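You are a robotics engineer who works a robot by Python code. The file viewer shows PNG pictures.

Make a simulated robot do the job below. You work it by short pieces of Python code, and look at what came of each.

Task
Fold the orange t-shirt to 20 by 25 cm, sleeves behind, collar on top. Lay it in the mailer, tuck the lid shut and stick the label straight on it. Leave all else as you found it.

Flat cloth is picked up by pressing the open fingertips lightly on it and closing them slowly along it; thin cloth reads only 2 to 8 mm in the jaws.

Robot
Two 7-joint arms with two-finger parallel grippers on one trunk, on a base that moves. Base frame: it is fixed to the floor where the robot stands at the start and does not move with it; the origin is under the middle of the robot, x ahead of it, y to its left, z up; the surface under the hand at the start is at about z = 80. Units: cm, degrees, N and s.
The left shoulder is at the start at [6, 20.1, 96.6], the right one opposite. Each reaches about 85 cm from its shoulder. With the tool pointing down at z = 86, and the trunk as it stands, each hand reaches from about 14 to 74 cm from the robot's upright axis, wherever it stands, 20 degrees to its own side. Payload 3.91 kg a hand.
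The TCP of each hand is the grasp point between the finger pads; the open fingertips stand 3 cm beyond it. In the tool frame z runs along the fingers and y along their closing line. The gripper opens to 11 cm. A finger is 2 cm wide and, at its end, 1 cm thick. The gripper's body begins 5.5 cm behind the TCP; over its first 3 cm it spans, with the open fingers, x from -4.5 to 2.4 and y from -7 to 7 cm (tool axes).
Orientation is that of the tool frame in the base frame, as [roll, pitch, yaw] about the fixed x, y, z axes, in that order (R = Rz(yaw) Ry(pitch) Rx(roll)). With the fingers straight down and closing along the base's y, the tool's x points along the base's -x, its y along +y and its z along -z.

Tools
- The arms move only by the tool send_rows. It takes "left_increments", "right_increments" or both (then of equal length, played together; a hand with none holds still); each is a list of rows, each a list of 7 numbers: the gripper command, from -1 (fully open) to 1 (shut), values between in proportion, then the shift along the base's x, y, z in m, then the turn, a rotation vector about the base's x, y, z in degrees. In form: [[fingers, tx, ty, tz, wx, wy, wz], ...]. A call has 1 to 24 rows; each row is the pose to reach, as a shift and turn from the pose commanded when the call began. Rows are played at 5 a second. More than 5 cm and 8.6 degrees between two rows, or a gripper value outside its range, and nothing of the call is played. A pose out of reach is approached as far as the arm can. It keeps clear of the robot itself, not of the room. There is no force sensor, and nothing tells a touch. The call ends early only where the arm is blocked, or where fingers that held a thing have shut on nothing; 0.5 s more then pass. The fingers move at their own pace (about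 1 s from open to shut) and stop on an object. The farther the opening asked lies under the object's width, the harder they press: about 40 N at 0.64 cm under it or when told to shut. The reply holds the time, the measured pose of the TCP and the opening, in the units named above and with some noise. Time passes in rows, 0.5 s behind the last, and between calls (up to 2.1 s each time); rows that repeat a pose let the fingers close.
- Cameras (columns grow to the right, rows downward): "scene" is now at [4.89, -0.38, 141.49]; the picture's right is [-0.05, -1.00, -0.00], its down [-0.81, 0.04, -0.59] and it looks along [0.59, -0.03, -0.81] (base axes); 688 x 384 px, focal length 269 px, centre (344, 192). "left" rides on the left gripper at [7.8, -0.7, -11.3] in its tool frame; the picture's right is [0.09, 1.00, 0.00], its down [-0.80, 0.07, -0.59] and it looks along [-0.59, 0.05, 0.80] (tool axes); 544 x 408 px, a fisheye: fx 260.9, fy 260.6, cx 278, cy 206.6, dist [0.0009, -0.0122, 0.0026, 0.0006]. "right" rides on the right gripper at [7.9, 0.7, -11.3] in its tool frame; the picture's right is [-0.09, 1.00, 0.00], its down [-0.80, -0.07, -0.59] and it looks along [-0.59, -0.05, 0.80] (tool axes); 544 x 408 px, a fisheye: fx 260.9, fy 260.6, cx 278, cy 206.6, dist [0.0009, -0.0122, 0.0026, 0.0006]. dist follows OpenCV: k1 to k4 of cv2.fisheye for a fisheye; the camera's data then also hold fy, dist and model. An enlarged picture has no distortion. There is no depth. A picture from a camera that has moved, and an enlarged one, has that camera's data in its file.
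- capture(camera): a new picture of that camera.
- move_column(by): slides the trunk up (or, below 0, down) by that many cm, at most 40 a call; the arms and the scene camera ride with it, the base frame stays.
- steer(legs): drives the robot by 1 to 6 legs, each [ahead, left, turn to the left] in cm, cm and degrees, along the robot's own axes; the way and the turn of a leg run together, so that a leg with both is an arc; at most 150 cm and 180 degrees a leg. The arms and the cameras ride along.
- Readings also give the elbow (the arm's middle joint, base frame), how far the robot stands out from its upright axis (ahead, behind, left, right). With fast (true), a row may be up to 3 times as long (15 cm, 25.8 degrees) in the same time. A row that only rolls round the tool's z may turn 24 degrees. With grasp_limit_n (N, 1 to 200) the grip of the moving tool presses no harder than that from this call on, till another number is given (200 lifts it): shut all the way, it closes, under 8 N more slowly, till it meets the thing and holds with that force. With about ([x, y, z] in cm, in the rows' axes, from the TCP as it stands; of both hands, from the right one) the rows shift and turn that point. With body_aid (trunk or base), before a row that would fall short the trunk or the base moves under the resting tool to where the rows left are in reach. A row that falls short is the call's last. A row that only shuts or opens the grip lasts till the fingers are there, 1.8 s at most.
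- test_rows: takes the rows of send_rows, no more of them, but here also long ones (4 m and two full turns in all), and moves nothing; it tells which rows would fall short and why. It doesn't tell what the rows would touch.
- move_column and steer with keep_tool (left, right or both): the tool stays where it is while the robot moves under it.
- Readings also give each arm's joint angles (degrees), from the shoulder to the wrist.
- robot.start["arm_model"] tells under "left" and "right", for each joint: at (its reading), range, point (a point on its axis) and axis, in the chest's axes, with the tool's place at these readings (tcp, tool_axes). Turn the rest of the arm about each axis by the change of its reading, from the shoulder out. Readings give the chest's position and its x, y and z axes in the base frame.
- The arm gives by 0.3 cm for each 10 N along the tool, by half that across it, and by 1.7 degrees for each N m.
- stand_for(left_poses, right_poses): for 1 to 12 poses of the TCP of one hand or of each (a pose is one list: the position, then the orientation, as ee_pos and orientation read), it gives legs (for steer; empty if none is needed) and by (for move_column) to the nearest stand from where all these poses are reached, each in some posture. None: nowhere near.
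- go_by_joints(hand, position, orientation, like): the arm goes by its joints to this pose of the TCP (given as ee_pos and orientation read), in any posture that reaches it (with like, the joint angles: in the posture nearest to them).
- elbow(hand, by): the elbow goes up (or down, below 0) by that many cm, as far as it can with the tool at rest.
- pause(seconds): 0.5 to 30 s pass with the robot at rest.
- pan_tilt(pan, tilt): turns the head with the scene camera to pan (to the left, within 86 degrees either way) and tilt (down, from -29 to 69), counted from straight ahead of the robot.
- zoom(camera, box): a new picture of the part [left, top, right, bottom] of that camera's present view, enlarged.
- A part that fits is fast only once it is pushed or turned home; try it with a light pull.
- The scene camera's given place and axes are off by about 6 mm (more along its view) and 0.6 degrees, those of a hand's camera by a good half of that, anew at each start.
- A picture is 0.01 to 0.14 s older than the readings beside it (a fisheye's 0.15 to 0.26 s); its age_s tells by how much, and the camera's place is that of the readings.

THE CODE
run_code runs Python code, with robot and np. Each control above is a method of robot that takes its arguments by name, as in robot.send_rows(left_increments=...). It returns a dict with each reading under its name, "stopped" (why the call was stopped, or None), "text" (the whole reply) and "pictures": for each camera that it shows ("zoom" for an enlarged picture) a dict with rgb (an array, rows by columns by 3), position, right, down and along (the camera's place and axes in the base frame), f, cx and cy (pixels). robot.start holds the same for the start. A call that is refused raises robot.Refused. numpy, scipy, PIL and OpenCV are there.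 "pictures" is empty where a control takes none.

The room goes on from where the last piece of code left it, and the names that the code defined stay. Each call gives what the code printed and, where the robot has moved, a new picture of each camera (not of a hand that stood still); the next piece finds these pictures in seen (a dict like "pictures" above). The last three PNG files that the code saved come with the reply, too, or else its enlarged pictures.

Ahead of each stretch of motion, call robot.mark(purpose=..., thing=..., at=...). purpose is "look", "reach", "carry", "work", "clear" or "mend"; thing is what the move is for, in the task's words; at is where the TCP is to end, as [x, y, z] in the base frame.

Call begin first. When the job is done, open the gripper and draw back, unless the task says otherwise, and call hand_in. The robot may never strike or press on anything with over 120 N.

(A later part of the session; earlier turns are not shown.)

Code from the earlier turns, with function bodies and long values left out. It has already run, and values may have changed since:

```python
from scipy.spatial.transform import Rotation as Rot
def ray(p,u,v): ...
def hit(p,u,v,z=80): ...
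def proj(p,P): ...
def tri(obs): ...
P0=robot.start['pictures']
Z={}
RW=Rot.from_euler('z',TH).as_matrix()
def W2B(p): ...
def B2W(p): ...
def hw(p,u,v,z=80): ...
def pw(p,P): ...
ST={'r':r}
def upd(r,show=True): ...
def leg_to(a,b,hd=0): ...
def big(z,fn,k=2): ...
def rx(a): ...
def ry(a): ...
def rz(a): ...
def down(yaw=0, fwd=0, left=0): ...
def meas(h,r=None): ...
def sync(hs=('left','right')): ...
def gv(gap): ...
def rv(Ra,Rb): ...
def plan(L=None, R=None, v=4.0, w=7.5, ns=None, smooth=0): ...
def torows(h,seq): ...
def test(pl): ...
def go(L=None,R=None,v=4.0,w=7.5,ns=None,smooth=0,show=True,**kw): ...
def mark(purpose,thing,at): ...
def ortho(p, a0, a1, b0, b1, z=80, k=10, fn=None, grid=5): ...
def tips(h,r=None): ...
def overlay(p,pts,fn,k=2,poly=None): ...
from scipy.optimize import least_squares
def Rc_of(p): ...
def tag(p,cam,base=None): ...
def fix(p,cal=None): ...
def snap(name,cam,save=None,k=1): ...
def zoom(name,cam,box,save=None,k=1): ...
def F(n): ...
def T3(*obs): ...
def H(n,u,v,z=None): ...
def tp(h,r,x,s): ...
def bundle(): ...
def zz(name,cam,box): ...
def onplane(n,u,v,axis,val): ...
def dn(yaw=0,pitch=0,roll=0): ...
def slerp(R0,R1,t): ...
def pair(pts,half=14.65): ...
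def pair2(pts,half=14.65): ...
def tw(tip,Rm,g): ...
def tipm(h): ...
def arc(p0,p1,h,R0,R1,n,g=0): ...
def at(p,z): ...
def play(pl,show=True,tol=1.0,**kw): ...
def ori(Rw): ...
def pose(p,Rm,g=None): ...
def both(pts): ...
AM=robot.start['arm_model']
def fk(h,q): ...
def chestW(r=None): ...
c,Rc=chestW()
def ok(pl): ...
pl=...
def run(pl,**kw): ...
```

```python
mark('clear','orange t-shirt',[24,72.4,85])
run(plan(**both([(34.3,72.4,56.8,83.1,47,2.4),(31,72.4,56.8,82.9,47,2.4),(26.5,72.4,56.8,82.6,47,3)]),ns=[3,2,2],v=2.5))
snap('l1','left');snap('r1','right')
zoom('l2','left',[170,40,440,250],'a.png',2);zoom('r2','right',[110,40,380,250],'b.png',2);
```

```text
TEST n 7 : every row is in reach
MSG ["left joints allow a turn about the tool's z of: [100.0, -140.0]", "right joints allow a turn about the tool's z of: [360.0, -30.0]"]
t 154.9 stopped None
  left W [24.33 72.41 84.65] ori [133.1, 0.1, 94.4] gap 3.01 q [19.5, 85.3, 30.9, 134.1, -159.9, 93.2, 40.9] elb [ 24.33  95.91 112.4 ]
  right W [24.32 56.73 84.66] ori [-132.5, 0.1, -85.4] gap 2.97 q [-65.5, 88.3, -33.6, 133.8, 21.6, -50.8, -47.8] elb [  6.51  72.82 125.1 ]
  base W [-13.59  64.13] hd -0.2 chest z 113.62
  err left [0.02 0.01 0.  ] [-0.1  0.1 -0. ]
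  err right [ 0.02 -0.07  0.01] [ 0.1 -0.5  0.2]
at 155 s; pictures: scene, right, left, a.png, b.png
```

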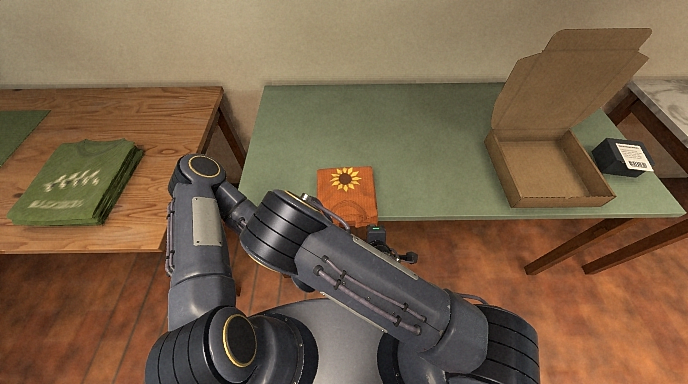

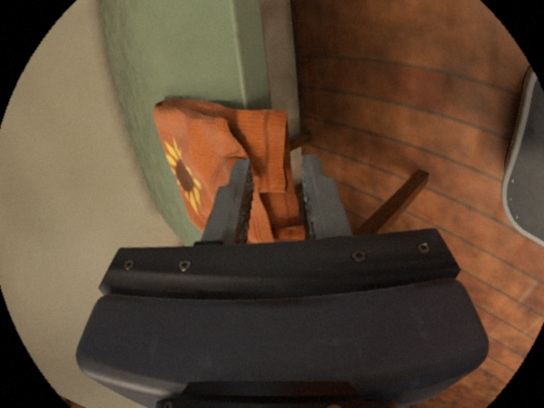

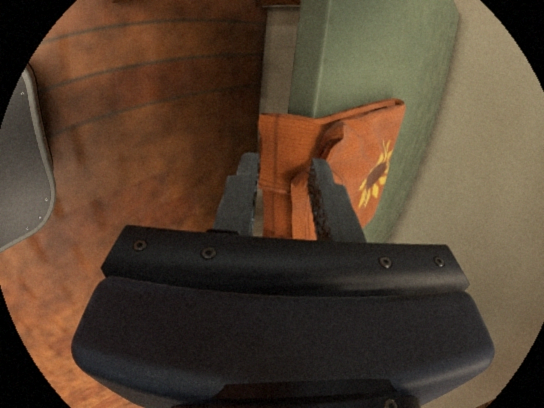

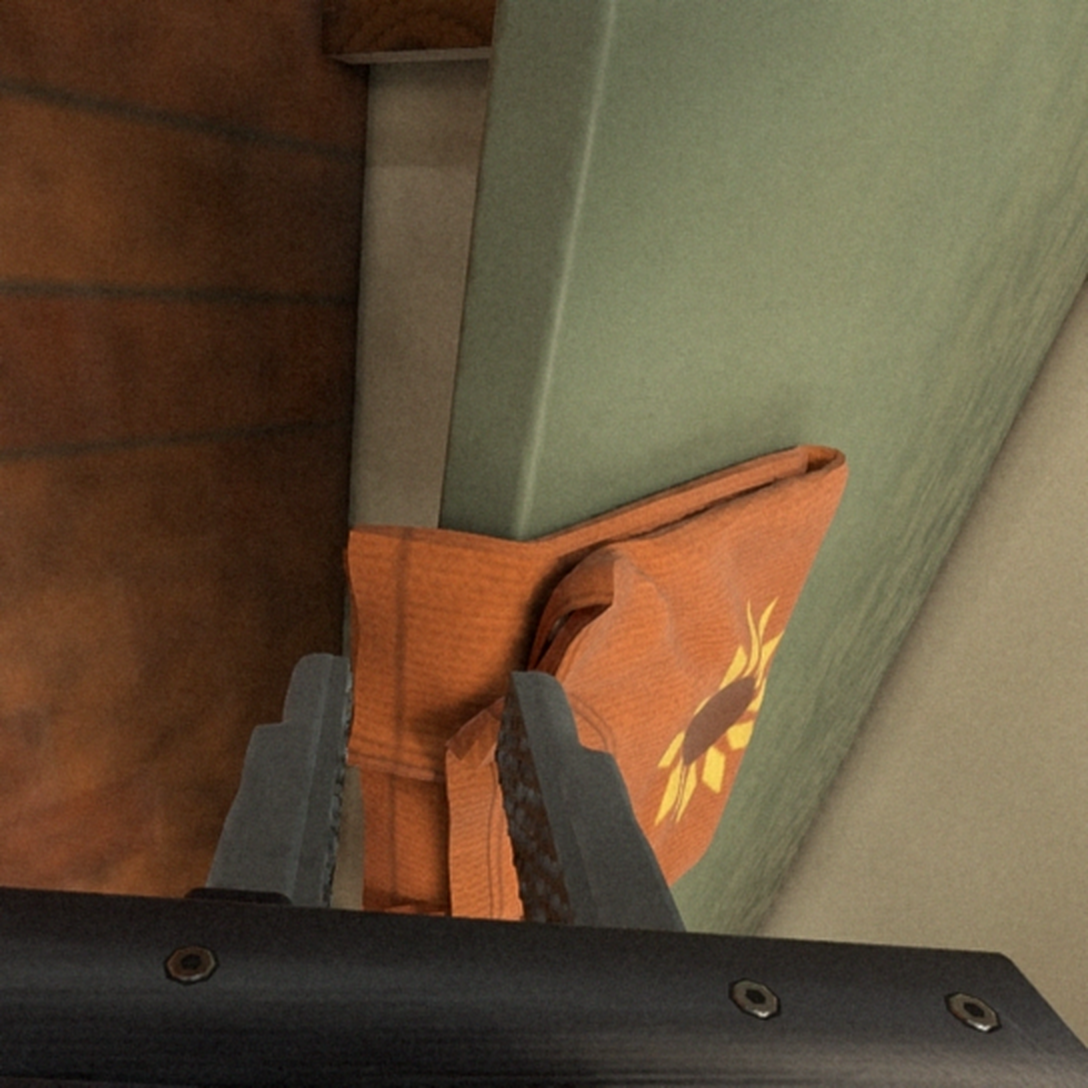

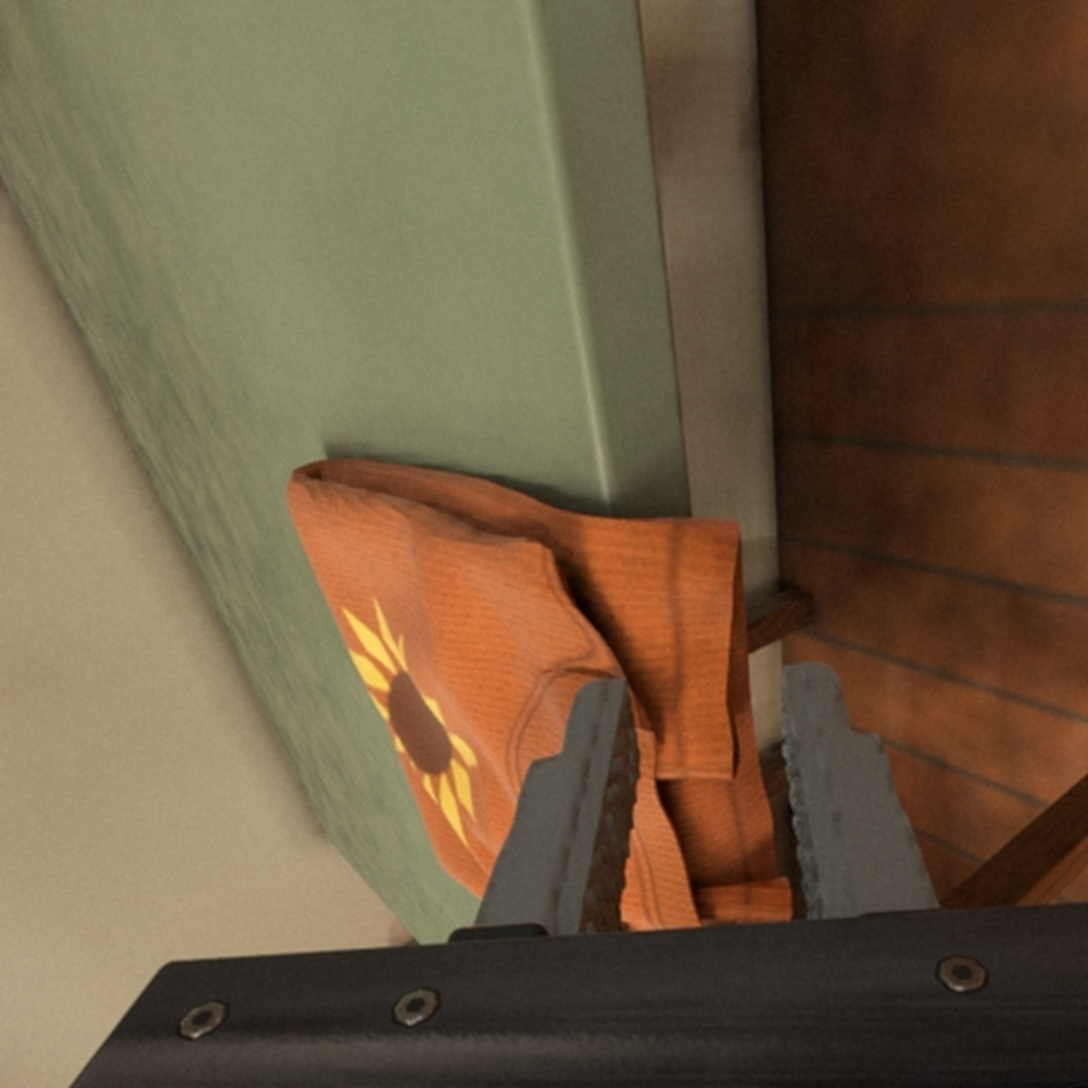

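```python
zoom('s1','scene',[295,155,405,235],'a.png',2)
```

```text
at 155 s; pictures: a.png
```

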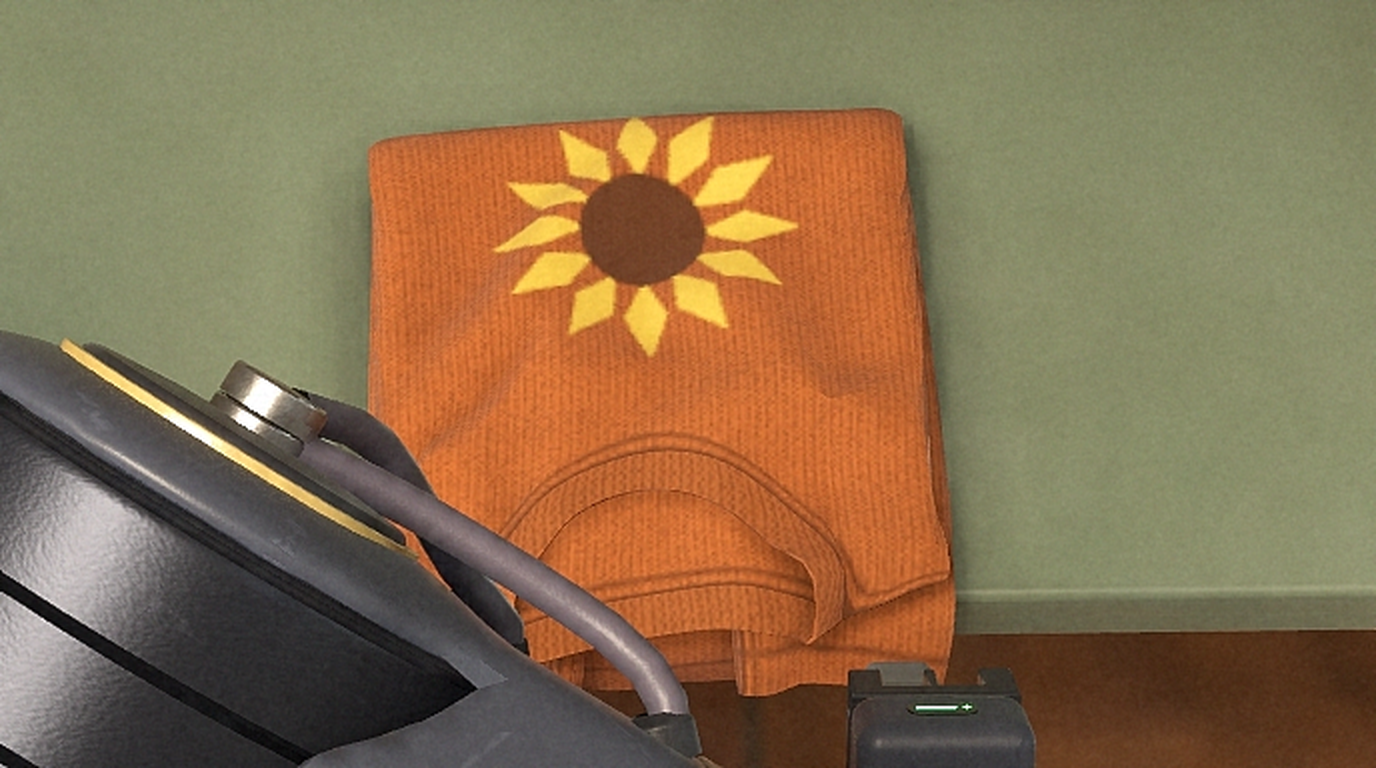

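```python
print('fold R',T3(('s1',900/2,118/2),('r2',293/2,478/2)))
print('fold L',T3(('s1',370/2,150/2),('l2',845/2,460/2)))
print('shoulder R',T3(('s1',950/2,574/2),('r2',548/2,546/2)))
print('neck R',T3(('s1',808/2,645/2),('r2',653/2,732/2)))
print('flap corner R',T3(('s1',738/2,695/2),('r2',733/2,778/2)))
print('hem R',T3(('s1',946/2,680/2),('r2',739/2,522/2)))
print('petal',T3(('s1',796/2,226/2),('r2',376/2,598/2)), T3(('s1',495/2,249/2),('l2',776/2,598/2)))
Z['l2a']=None
print('hem L', [onplane('l2',348/2,530/2,1,b_) for b_ in(74,74.5)])
print('shoulder L',[onplane('l2',612/2,550/2,1,b_) for b_ in(73,73.5,74)])
print('neck L',[onplane('l2',447/2,742/2,1,b_) for b_ in(69,69.7)])
print('edge',H('s1',1100/2,592/2),onplane('r2',608/2,500/2,2,80))
```

```text
fold R (array([52.16, 55.13, 81.93]), array([0.16, 0.16]))
fold L (array([50.81, 74.78, 82.04]), array([0.09, 0.09]))
shoulder R (array([32.61, 54.57, 82.1 ]), array([0.01, 0.01]))
neck R (array([30.44, 59.34, 81.35]), array([0.04, 0.04]))
flap corner R (array([29.7 , 61.6 , 79.25]), array([0.09, 0.09]))
hem R (array([30.56, 54.62, 77.93]), array([0.26, 0.26]))
petal (array([47.22, 59.15, 81.9 ]), array([0.06, 0.06])) (array([45.92, 70.29, 82.7 ]), array([0.27, 0.27]))
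hem L [array([29.38, 74.  , 77.09]), array([28.2 , 74.5 , 78.31])]
shoulder L [array([37.47, 73.  , 80.15]), array([35.88, 73.5 , 80.97]), array([34.28, 74.  , 81.78])]
neck L [array([30.4 , 69.  , 80.29]), array([29.44, 69.7 , 81.  ])]
edge [33.03 49.21 80.  ] [32.84 54.05 80.  ]
at 155 s; pictures: none, as the robot has not moved
```

```python
print([H('s1',u/2,v/2,81.9) for u,v in((400,137),(640,116),(880,108))])
zoom('b1','scene',[470,110,640,215],'a.png',2)
zoom('b2','scene',[470,15,670,145],'b.png',2)
big(Z['m1'],'c.png',2)
```

```text
[array([51.57, 73.79, 81.9 ]), array([52.47, 64.77, 81.9 ]), array([52.76, 55.7 , 81.9 ])]
at 155 s; pictures: a.png, b.png, c.png
```

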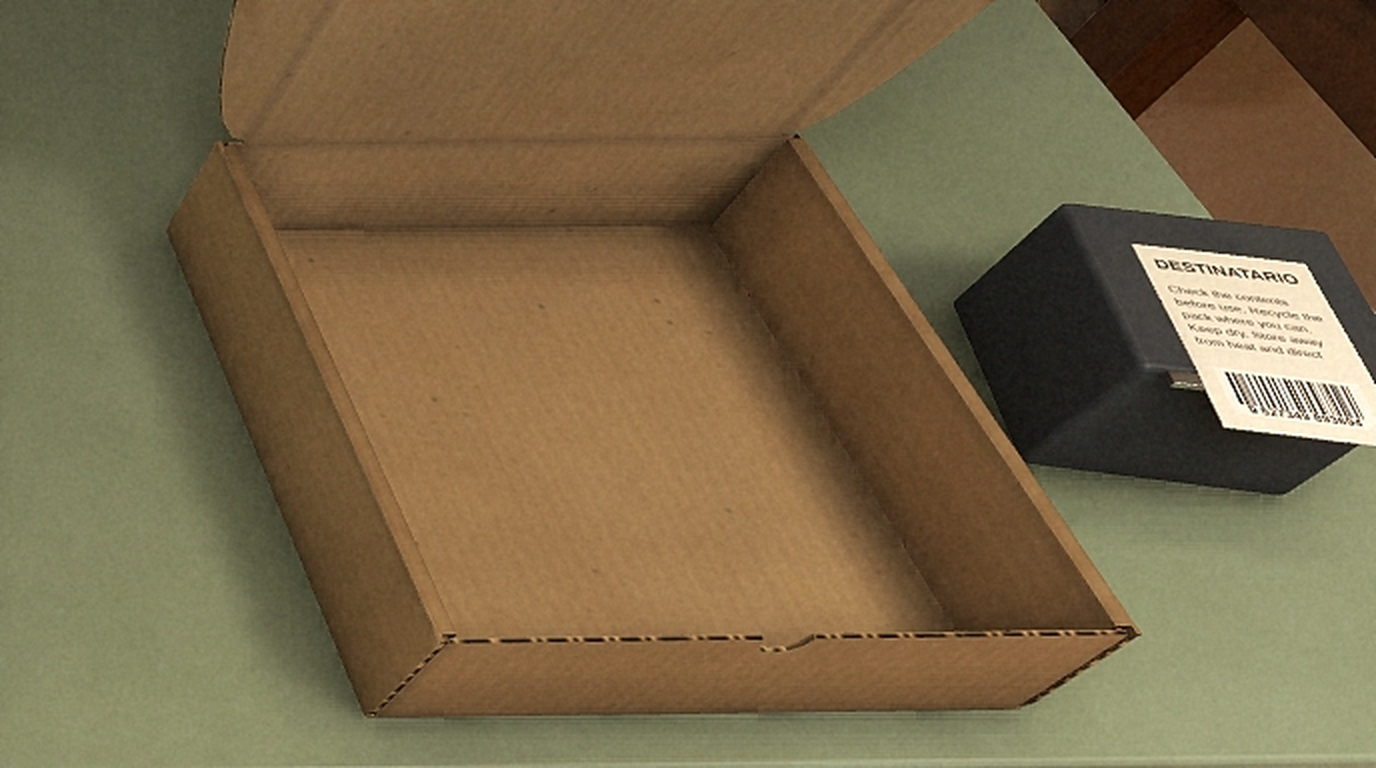

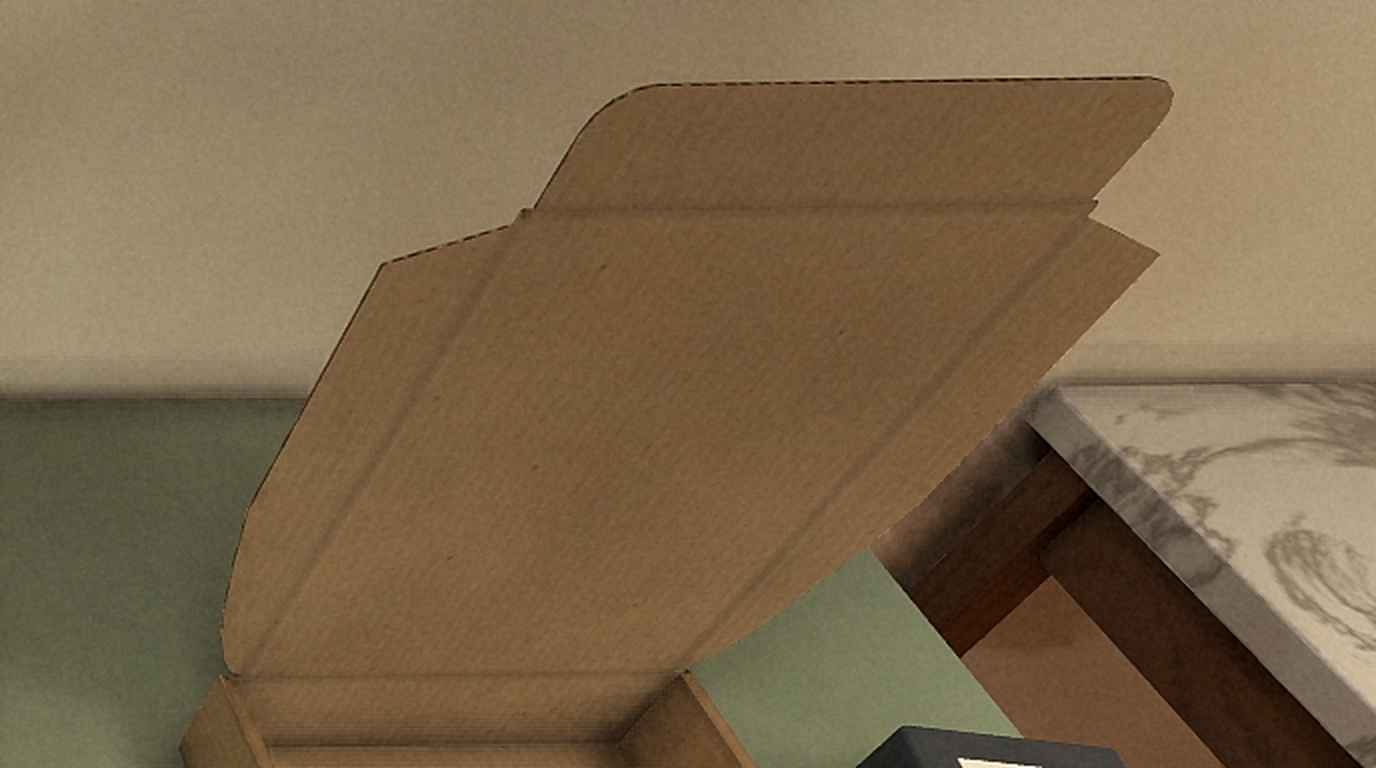

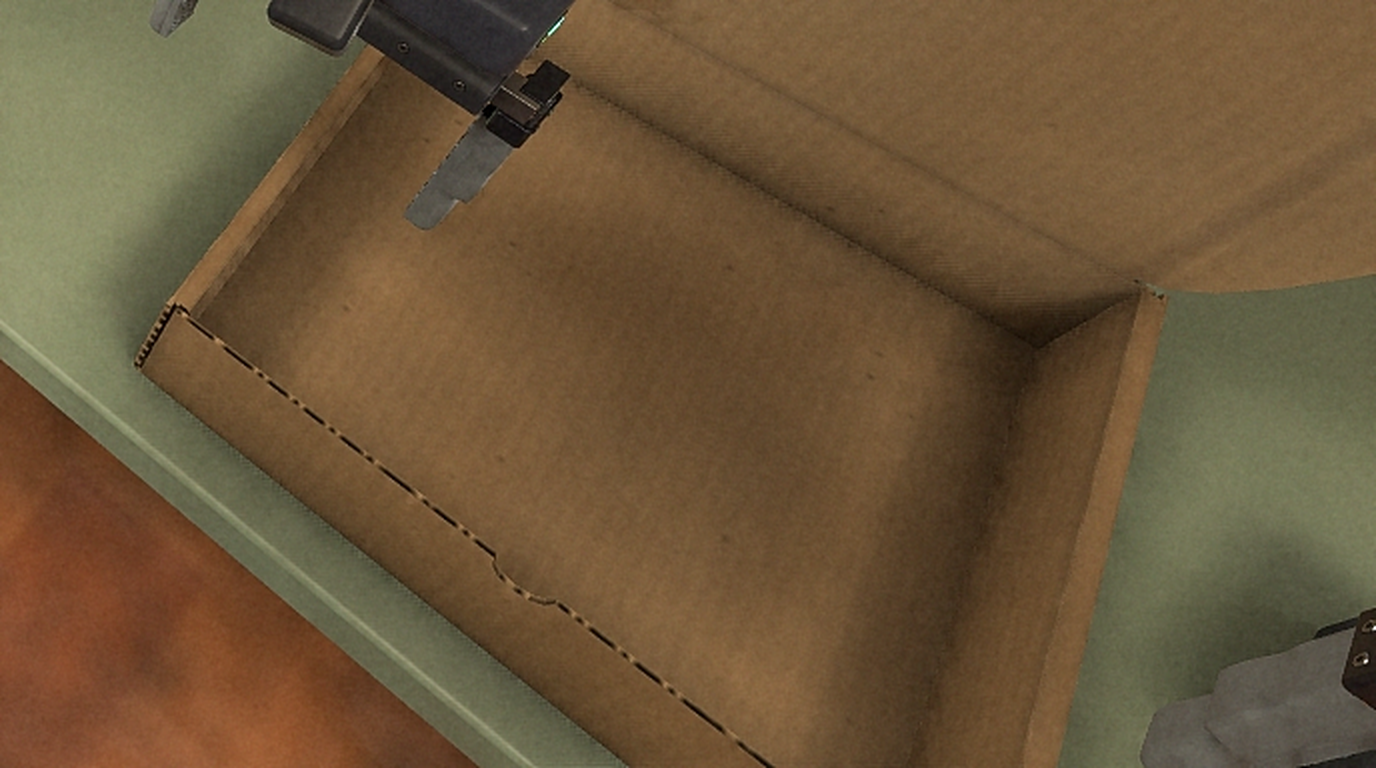

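```python
Z['P0s']=P0['scene'];Z['P0l']=P0['left'];Z['P0r']=P0['right']
print('FL bottom',T3(('b1',370/2,716/2),('m1',138/2,366/2)))
print('FL top',T3(('b1',443/2,636/2),('m1',170/2,305/2)))
print('BR top outer',T3(('b1',798/2,136/2),('m1',1167/2,295/2)))
print('BR floor',T3(('b1',712/2,222/2),('m1',1037/2,347/2)))
print('dot',T3(('b1',596/2,571/2),('m1',500/2,459/2)))
print('dot',T3(('b1',669/2,323/2),('m1',870/2,376/2)))
print('FR bottom',H('b1',1022/2,709/2),'BL bottom',H('b1',167/2,232/2))
for n,(u,v) in dict(FRtop=(1139,633),BLtop=(220,144),FLtop_in=(456,633),FRtop_in=(1122,628)).items(): print(n,H('b1',u/2,v/2,87.8))
print('lid TL',T3(('b2',524/2,210/2),('m2',403,90)))
print('wing TL',T3(('b2',383/2,264/2),('m2',308,95)))
print('wing TR',T3(('b2',1160/2,254/2),('P0s',416,30)))
print('lid TR',T3(('b2',1097/2,202/2),('P0s',393,20)))
print('tuck TL',T3(('b2',650/2,85/2),('m2',490,24)))
```

```text
FL bottom (array([35.88,  9.59, 80.33]), array([0.08, 0.08]))
FL top (array([35.91,  9.72, 86.74]), array([0.08, 0.08]))
BR top outer (array([ 66.32, -19.76,  86.64]), array([0.12, 0.12]))
BR floor (array([ 65.68, -18.76,  80.96]), array([0.01, 0.01]))
dot (array([43.51, -3.67, 80.55]), array([0.03, 0.03]))
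dot (array([ 59.11, -13.95,  80.46]), array([0.06, 0.06]))
FR bottom [ 36.06 -20.29  80.  ] BL bottom [66.24  9.76 80.  ]
FRtop [ 35.19 -18.6   87.8 ]
BLtop [64.75 10.84 87.8 ]
FLtop_in [35.47  9.91 87.8 ]
FRtop_in [ 35.44 -18.04  87.8 ]
lid TL (array([ 65.99,   8.84, 116.45]), array([0.05, 0.05]))
wing TL (array([ 66.  ,  14.16, 113.86]), array([0.01, 0.01]))
wing TR (array([ 66.1 , -23.88, 114.  ]), array([0.07, 0.07]))
lid TR (array([ 66.  , -18.35, 116.51]), array([0.08, 0.08]))
tuck TL (array([ 65.78,   6.77, 122.15]), array([0.07, 0.07]))
at 155 s; pictures: none, as the robot has not moved
```

```python
def swivel(h,pts):
    S,E,Wp=pts[1],pts[3],pts[5]; u=(Wp-S)/np.linalg.norm(Wp-S); up=np.array([0,0,1.])-u*u[2]; up/=np.linalg.norm(up)
    out=np.cross(up,u)*(1 if h=='left' else -1); e=E-S
    return np.degrees(np.arctan2(e@out,e@up))
def ik(h,p,Rm,c,psi,q0,hd=0):
    Rc=rz(hd); pt=Rc.T@(np.array(p)-c); Rt=Rc.T@Rm
    rg=np.array(AM[h]['range'])
    def f(q):
        P,Rq,pts=fk(h,q); return np.r_[P-pt,rv(Rq,Rt)*0.5,(swivel(h,pts)-psi)*0.2]
    s_=least_squares(f,np.clip(q0,rg[:,0]+1,rg[:,1]-1),bounds=(rg[:,0],rg[:,1]))
    return s_.x,np.linalg.norm(s_.fun),c+Rc@fk(h,s_.x)[2][3]
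for h in('left','right'): print(h,swivel(h,fk(h,ST['r'][h+'_joint angles'])[2]))
q0=ST['r']['left_joint angles']
for ab,zs in((-30,113.5),(-40,113.5),(-35,100),(-42,100)):
  for psi in(45,65):
    q,e,el=ik('left',[28,72,80.5],down(-90,90),np.array([ab,64.5,zs]),psi,q0);print(ab,zs,psi,np.round(q),round(e,2),np.round(el))
print('box')
for ab,zs in((-10,113.5),(-18,113.5),(-10,100),(-18,100)):
  for psi in(45,):
    for P,f in(([58,2.6,105],75),([52,2.6,93],60),([43,2.6,86.5],42)):
      q,e,el=ik('left',P,down(-90,f),np.array([ab,-5.2,zs]),psi,q0);print(ab,zs,psi,P,np.round(q),round(e,2),np.round(el))
```

```text
left 70.2000399337145
right -29.389226732052478
-30 113.5 45 [  -9.   98.   -1.   86. -164.   94.   72.] 5.35 [  9.  78. 111.]
-30 113.5 65 [  -7.   98.    5.   86. -164.   95.   66.] 8.34 [  9.  79. 111.]
-40 113.5 45 [  -8.  100.   -1.   64. -164.   74.   67.] 6.05 [ -1.  79. 110.]
-40 113.5 65 [  -5.   99.    6.   64. -164.   75.   59.] 8.98 [ -1.  80. 110.]
-35 100 45 [  -8.   76.    8.   96. -164.   83.   60.] 4.68 [  3.  83. 109.]
-35 100 65 [  -2.   76.   18.   96. -164.   83.   50.] 7.27 [  4.  87. 108.]
-42 100 45 [  -6.   79.    8.   80. -164.   70.   56.] 4.92 [ -3.  84. 108.]
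-42 100 65 [  -0.   79.   20.   80. -164.   70.   45.] 7.39 [ -3.  87. 106.]
box
-10 113.5 45 [58, 2.6, 105] [   7.   59.   30.   94. -157.   55.   33.] 0.0 [ 25.  24. 129.]
-10 113.5 45 [52, 2.6, 93] [   8.   66.   26.  100. -152.   56.   35.] 0.0 [ 26.  24. 125.]
-10 113.5 45 [43, 2.6, 86.5] [   8.   67.   24.  110. -139.   53.   32.] 0.0 [ 27.  24. 125.]
-18 113.5 45 [58, 2.6, 105] [   4.   66.   28.   74. -154.   43.   27.] 0.0 [ 19.  22. 126.]
-18 113.5 45 [52, 2.6, 93] [   6.   71.   25.   82. -147.   44.   26.] 0.0 [ 20.  22. 123.]
-18 113.5 45 [43, 2.6, 86.5] [   8.   70.   25.   93. -131.   43.   19.] 0.0 [ 19.  23. 123.]
-10 100 45 [58, 2.6, 105] [   5.   45.   37.   92. -136.   48.   15.] 0.0 [ 20.  25. 122.]
-10 100 45 [52, 2.6, 93] [   7.   49.   35.  103. -131.   51.   18.] 0.0 [ 21.  26. 120.]
-10 100 45 [43, 2.6, 86.5] [   9.   48.   37.  114. -115.   51.   14.] 0.0 [ 21.  26. 120.]
-18 100 45 [58, 2.6, 105] [   1.   54.   32.   71. -131.   39.    6.] 0.0 [ 15.  22. 119.]
-18 100 45 [52, 2.6, 93] [   4.   56.   32.   85. -126.   43.    8.] 0.0 [ 16.  24. 117.]
-18 100 45 [43, 2.6, 86.5] [   7.   53.   33.   97. -108.   45.    0.] 0.0 [ 15.  25. 118.]
at 155 s; pictures: none, as the robot has not moved
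```

```python
qn=[-10,80,-5,80,0,-70,-95]
for zs,ab,ab2 in((113.5,-32,-10),(113.5,-40,-14)):
 for psi in(0,20,40):
  print('zs',zs,'ab',ab,ab2,'psi',psi)
  for P,f,c in(([28,72,80.5],90,[ab,64.5,zs]),([38,72,112],80,[ab,64.5,zs]),([60,2.6,106],75,[ab2,-5.2,zs]),([52,2.6,93],60,[ab2,-5.2,zs]),([43,2.6,86.5],45,[ab2,-5.2,zs])):
    q,e,el=ik('left',P,down(-90,f),np.array(c),psi,qn);print('   ',P,np.round(q),round(e,2),np.round(el))
print('pos branch, low trunk')
for zs,ab in((88,-40),(88,-32),(96,-40)):
 for psi in(45,70,90):
  for yw in(0,-15):
    q,e,el=ik('left',[28,72,80.5],rz(yw)@down(-90,90),np.array([ab,64.5,zs]),psi,[5,60,30,90,-150,60,30]);print(zs,ab,psi,yw,np.round(q),round(e,2),np.round(el))
```

```text
zs 113.5 ab -32 -10 psi 0
    [28, 72, 80.5] [-18. 100. -19.  83.  21. -86. -91.] 0.0 [  5.  73. 112.]
    [38, 72, 112] [ -32.   53.  -24.   91.   26.  -38. -109.] 0.0 [ -3.  78. 138.]
    [60, 2.6, 106] [ -29.   58.  -23.   90.   25.  -37. -107.] 0.0 [ 21.   8. 135.]
    [52, 2.6, 93] [ -28.   65.  -21.  100.   25.  -39. -101.] 0.0 [ 23.   6. 132.]
    [43, 2.6, 86.5] [-30.  67. -20. 111.  26. -34. -97.] 0.0 [ 23.   5. 132.]
zs 113.5 ab -32 -10 psi 20
    [28, 72, 80.5] [  -6.   97.   -5.   83.    7.  -89. -105.] 0.0 [  7.  80. 111.]
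    [38, 72, 112] [ -15.   50.    1.   91.   28.  -45. -129.] 0.0 [ -1.  86. 136.]
    [60, 2.6, 106] [ -13.   55.    1.   90.   27.  -44. -127.] 0.0 [ 23.  16. 134.]
    [52, 2.6, 93] [ -12.   62.   -0.  100.   29.  -46. -122.] 0.0 [ 25.  15. 131.]
    [43, 2.6, 86.5] [ -13.   64.   -1.  111.   34.  -43. -121.] 0.0 [ 25.  14. 130.]
zs 113.5 ab -32 -10 psi 40
    [28, 72, 80.5] [   7.   98.    8.   83.   -8.  -89. -118.] 0.0 [  7.  87. 108.]
    [38, 72, 112] [   2.   53.   26.   91.   26.  -51. -146.] 0.0 [  1.  92. 132.]
    [60, 2.6, 106] [   3.   58.   24.   90.   26.  -50. -145.] 0.0 [ 25.  22. 130.]
    [52, 2.6, 93] [   4.   65.   21.  100.   28.  -54. -140.] 0.0 [ 26.  22. 126.]
    [43, 2.6, 86.5] [   4.   66.   19.  111.   37.  -53. -140.] 0.0 [ 27.  22. 126.]
zs 113.5 ab -40 -14 psi 0
    [28, 72, 80.5] [-14. 101. -20.  66.  18. -72. -96.] 0.0 [ -2.  75. 110.]
    [38, 72, 112] [ -25.   62.  -22.   69.   31.  -27. -116.] 0.0 [ -7.  78. 133.]
    [60, 2.6, 106] [ -26.   62.  -22.   80.   27.  -32. -110.] 0.0 [ 19.   8. 133.]
    [52, 2.6, 93] [ -26.   67.  -21.   92.   26.  -33. -104.] 0.0 [ 20.   7. 131.]
    [43, 2.6, 86.5] [ -28.   68.  -21.  103.   28.  -29. -102.] 0.0 [ 19.   6. 131.]
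zs 113.5 ab -40 -14 psi 20
    [28, 72, 80.5] [  -4.   99.   -4.   66.    4.  -75. -107.] 0.0 [ -1.  81. 109.]
    [38, 72, 112] [ -13.   60.    1.   69.   32.  -33. -136.] 0.0 [ -6.  84. 132.]
    [60, 2.6, 106] [ -12.   59.    1.   80.   29.  -38. -130.] 0.0 [ 20.  15. 132.]
    [52, 2.6, 93] [ -11.   64.   -0.   92.   31.  -40. -126.] 0.0 [ 22.  15. 129.]
    [43, 2.6, 86.5] [ -12.   65.   -1.  103.   38.  -38. -127.] 0.0 [ 22.  14. 129.]
zs 113.5 ab -40 -14 psi 40
    [28, 72, 80.5] [   7.  100.   11.   66.   -9.  -74. -119.] 0.0 [ -1.  86. 107.]
    [38, 72, 112] [  -1.   62.   23.   69.   30.  -39. -153.] 0.0 [ -4.  90. 129.]
    [60, 2.6, 106] [   1.   62.   23.   80.   27.  -44. -148.] 0.0 [ 22.  21. 128.]
    [52, 2.6, 93] [   4.   67.   20.   92.   31.  -48. -145.] 0.0 [ 23.  21. 125.]
    [43, 2.6, 86.5] [   4.   67.   19.  103.   40.  -48. -146.] 0.0 [ 23.  22. 125.]
pos branch, low trunk
88 -40 45 0 [  -0.   62.   21.   94. -164.   68.   45.] 2.72 [ -4.  90. 103.]
88 -40 45 -15 [   6.   56.   29.   95. -164.   51.   37.] 7.23 [ -6.  94. 105.]
88 -40 70 0 [  12.   66.   42.   94. -164.   68.   26.] 5.06 [-4. 95. 99.]
88 -40 70 -15 [  28.   69.   61.   95. -164.   44.    4.] 7.06 [ -6. 103.  94.]
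88 -40 90 0 [  21.   73.   59.   94. -164.   67.    9.] 6.91 [-4. 99. 94.]
88 -40 90 -15 [  38.   84.   78.   95. -164.   40.  -19.] 6.37 [ -8. 105.  84.]
88 -32 45 0 [  -0.   58.   23.  111. -164.   81.   48.] 2.37 [  2.  91. 105.]
88 -32 45 -15 [   3.   51.   26.  113. -164.   66.   44.] 7.06 [  0.  93. 108.]
88 -32 70 0 [  13.   63.   43.  111. -164.   82.   30.] 4.91 [  3.  96. 100.]
88 -32 70 -15 [  30.   63.   60.  113. -164.   58.   11.] 7.44 [ -0. 104.  97.]
88 -32 90 0 [  22.   69.   58.  111. -164.   81.   15.] 6.96 [  3. 100.  95.]
88 -32 90 -15 [  43.   80.   78.  113. -164.   53.  -15.] 7.12 [ -2. 108.  85.]
96 -40 45 0 [  -5.   72.   12.   89. -164.   72.   53.] 4.31 [ -2.  86. 107.]
96 -40 45 -15 [  -8.   67.    9.   91. -164.   61.   55.] 9.36 [ -3.  85. 110.]
96 -40 70 0 [   4.   73.   29.   89. -164.   72.   37.] 7.2 [ -2.  90. 105.]
96 -40 70 -15 [  29.   76.   59.   91. -164.   41.    0.] 10.17 [ -6. 102.  98.]
96 -40 90 0 [  13.   76.   44.   89. -164.   70.   22.] 9.45 [ -2.  95. 101.]
96 -40 90 -15 [  43.   97.   80.   90. -164.   29.  -34.] 8.96 [-10. 105.  84.]
at 155 s; pictures: none, as the robot has not moved
```

```python
mark('reach','orange t-shirt',[18,72,81.5])
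upd(robot.steer(legs=[[-18.5,0,0]])); sync()
c,Rc=chestW()
TG={'left':([18,72.2,81.6],down(-90,90)),'right':([18,57,81.6],down(90,90))}
QS={}
for h in TG:
    q,e,el=ik(h,*TG[h],c,20,qn);QS[h]=q;print(h,np.round(q),e,el)
    qa=np.array(ST['r'][h+'_joint angles'])
    for t in np.linspace(0,1,6):
        P,Rm,pts=fk(h,qa+(q-qa)*t);print('   ',c+P,Rm[:,2],Rm[:,0])
```

```text
t 156.5 stopped None
  left W [ 6.2  72.51 84.6 ] ori [133.0, 0.2, 94.6] gap 3.01 q [19.3, 85.4, 30.9, 134.0, -160.1, 93.5, 41.0] elb [  6.08  96.02 112.3 ]
  right W [ 6.28 56.89 84.6 ] ori [-132.6, 0.1, -85.3] gap 2.97 q [-65.4, 88.3, -33.6, 133.7, 21.4, -50.7, -47.9] elb [-11.64  72.91 125.1 ]
  base W [-31.81  64.52] hd 0.1 chest z 113.61
left [ -12.   99.   -7.  101.   13. -108.  -99.] 2.2778171182154672e-14 [  7.09  76.7  110.96]
    [ 6.17 72.64 84.84] [ 0.74  0.   -0.68] [-0.01  1.   -0.  ]
    [-8.8  70.61 74.32] [-0.03 -0.04 -1.  ] [ 0.4   0.92 -0.05]
    [-17.68  63.63  74.82] [-0.5  -0.36 -0.78] [ 0.23  0.82 -0.53]
    [-9.87 55.47 74.61] [-0.17 -0.77 -0.62] [ 0.    0.63 -0.78]
    [ 7.59 59.05 73.59] [ 0.6  -0.61 -0.51] [ 0.17  0.72 -0.67]
    [18.  72.2 81.6] [ 1. -0.  0.] [-0.  1.  0.]
right [ -11.   99.   -7.  101.   13. -108.  -99.] 2.3592662771770708e-14 [  7.13  52.48 110.94]
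    [ 6.22 57.04 84.74] [ 0.74  0.01 -0.67] [ 0.01 -1.   -0.  ]
    [ 8.41 59.76 82.02] [ 0.77  0.14 -0.62] [ 0.13 -0.99 -0.05]
    [10.75 61.58 80.46] [ 0.83  0.22 -0.52] [ 0.21 -0.97 -0.08]
    [13.33 61.97 80.05] [ 0.9   0.24 -0.37] [ 0.22 -0.97 -0.09]
    [15.93 60.51 80.55] [ 0.97  0.16 -0.19] [ 0.15 -0.99 -0.05]
    [18.  57.  81.6] [ 1.  0. -0.] [-0. -1. -0.]
at 156 s; pictures: scene, right, left
```

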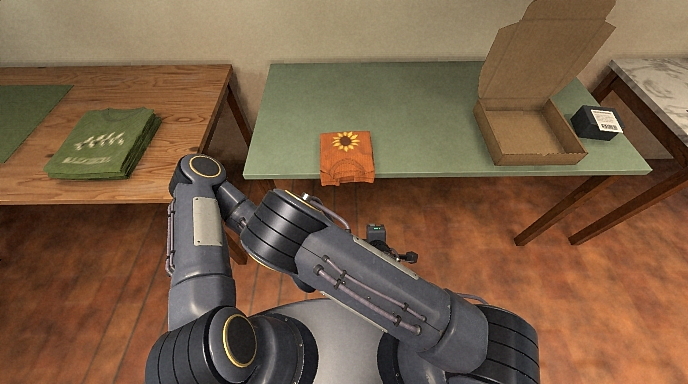

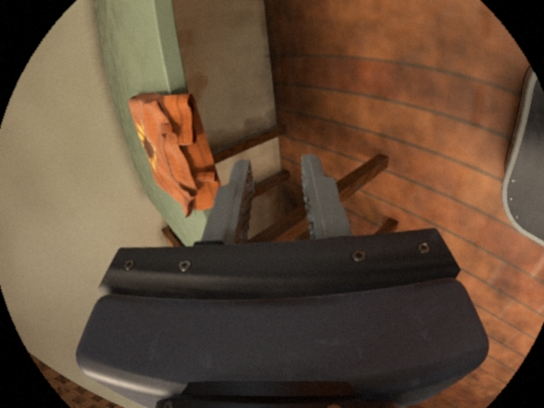

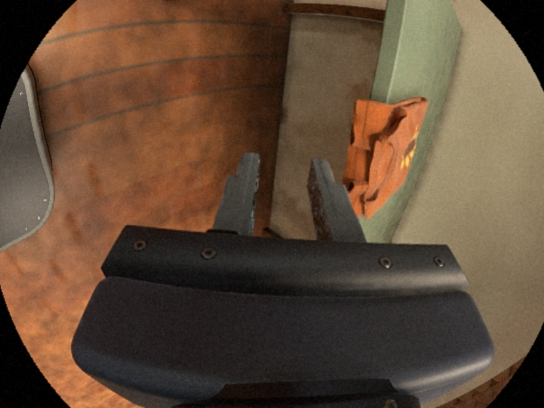

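```python
def gbj(h,p,Rm,like=None):
    kw=dict(hand=h,position=[float(x) for x in W2B(p)],orientation=ori(Rm))
    if like is not None: kw['like']=[float(x) for x in like]
    r=robot.go_by_joints(**kw); ST['r']=r; sync([h]); 
    extra=[l for l in r['text'].split('\n') if not l.startswith(('time_s','left_','right_','trunk travel','robot x','stands out','chest','head pan'))]
    print('MSG',extra); upd(r); return r
PL=([19,88,88],down(-90,80))
q,e,el=ik('left',*PL,c,20,qn);print(np.round(q),e)
qa=np.array(ST['r']['left_joint angles'])
for t in np.linspace(0,1,6):
    P,Rm,pts=fk('left',qa+(q-qa)*t);print('   ',c+P,Rm[:,2])
try:
    gbj('left',*PL,like=q)
    gbj('right',*TG['right'],like=QS['right'])
except robot.Refused as e: print('REFUSED',e)
```

```text
[  19.   71.   -4.  119.  -17.  -91. -109.] 5.704964966499638e-13
    [ 6.17 72.64 84.84] [ 0.74  0.   -0.68]
    [-5.51 73.73 76.1 ] [ 0.09 -0.04 -1.  ]
    [-13.2   69.93  76.94] [-0.37 -0.35 -0.86]
    [-6.91 64.75 80.06] [-0.14 -0.76 -0.63]
    [ 8.89 70.2  82.06] [ 0.56 -0.67 -0.49]
    [19. 88. 88.] [ 0.98 -0.   -0.17]
MSG []
t 161.4 stopped None
  left W [18.92 88.04 88.02] ori [100.0, 0.0, 94.4] gap 3.01 q [17.6, 70.9, -5.9, 119.3, -16.6, -92.0, -107.9] elb [  4.7   97.53 120.7 ]
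  right W [ 6.09 56.9  84.68] ori [-132.5, 0.1, -85.3] gap 2.97 q [-65.6, 88.4, -33.7, 133.8, 21.4, -50.7, -47.6] elb [-11.84  72.92 125.1 ]
  base W [-31.85  64.51] hd 0.1 chest z 113.64
MSG []
t 163.9 stopped None
  left W [18.92 87.99 88.01] ori [100.0, 0.0, 94.4] gap 3.01 q [17.6, 70.8, -5.9, 119.4, -16.7, -92.0, -107.8] elb [  4.7   97.53 120.7 ]
  right W [17.92 56.96 81.59] ori [-89.9, 0.1, -85.5] gap 2.97 q [-12.6, 99.1, -7.9, 101.0, 14.1, -107.9, -97.4] elb [  6.68  52.94 111.1 ]
  base W [-31.85  64.51] hd 0.1 chest z 113.61
at 164 s; pictures: scene, right, left
```

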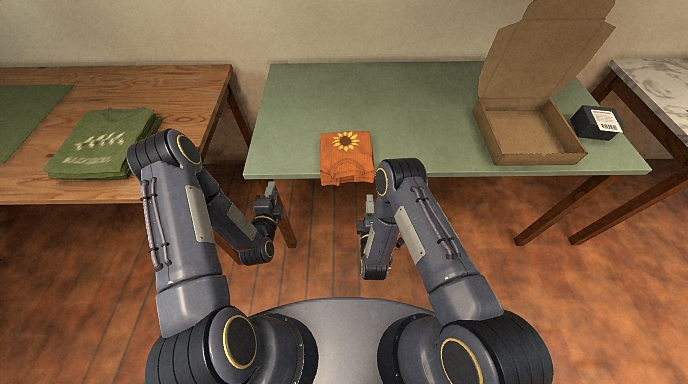

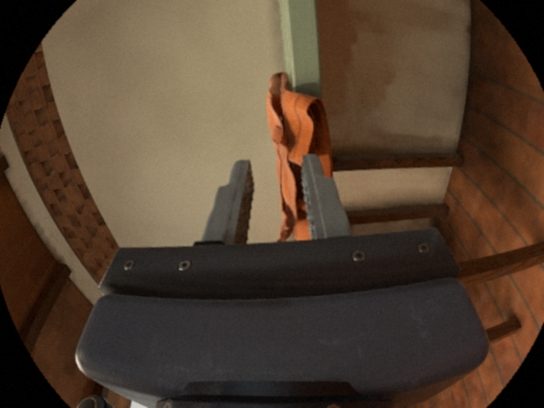

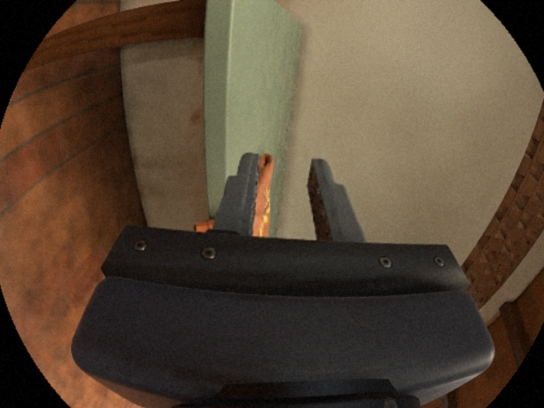

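```python
zoom('s1','scene',[310,120,385,195],'c.png',2)
mark('reach','orange t-shirt',[22,72.2,81.6])
run(plan(L=[([22,72.2,81.6],down(-90,90),3)],R=[([22,57,81.6],down(90,90),3)],v=3.5))
def zrot(name,cam,box,fn,k=2):
    z=zoom(name,cam,box); big(z,fn,k)
zrot('l2','left',[220,50,380,240],'a.png');zrot('r2','right',[200,50,360,240],'b.png')
```

```text
TEST n 5 : every row is in reach
MSG ["left joints allow a turn about the tool's z of: [100.0, -330.0]", "right joints allow a turn about the tool's z of: [330.0, -110.0]"]
t 166.1 stopped None
  left W [22.14 72.22 81.6 ] ori [90.1, 0.1, 94.6] gap 3.01 q [5.5, 96.7, 6.2, 95.5, -6.0, -101.6, -117.3] elb [  7.64  86.27 108.9 ]
  right W [22.11 56.99 81.63] ori [-90.0, 0.2, -85.5] gap 2.97 q [-12.2, 97.2, -9.0, 95.3, 13.0, -100.3, -98.3] elb [  6.94  52.42 112.1 ]
  base W [-31.85  64.51] hd 0.1 chest z 113.63
  err left [0.14 0.02 0.  ] [-0.1  0.1  0.2]
  err right [ 0.11 -0.01  0.03] [0.2 0.  0.1]
at 166 s; pictures: scene, right, left, c.png, a.png, b.png
```

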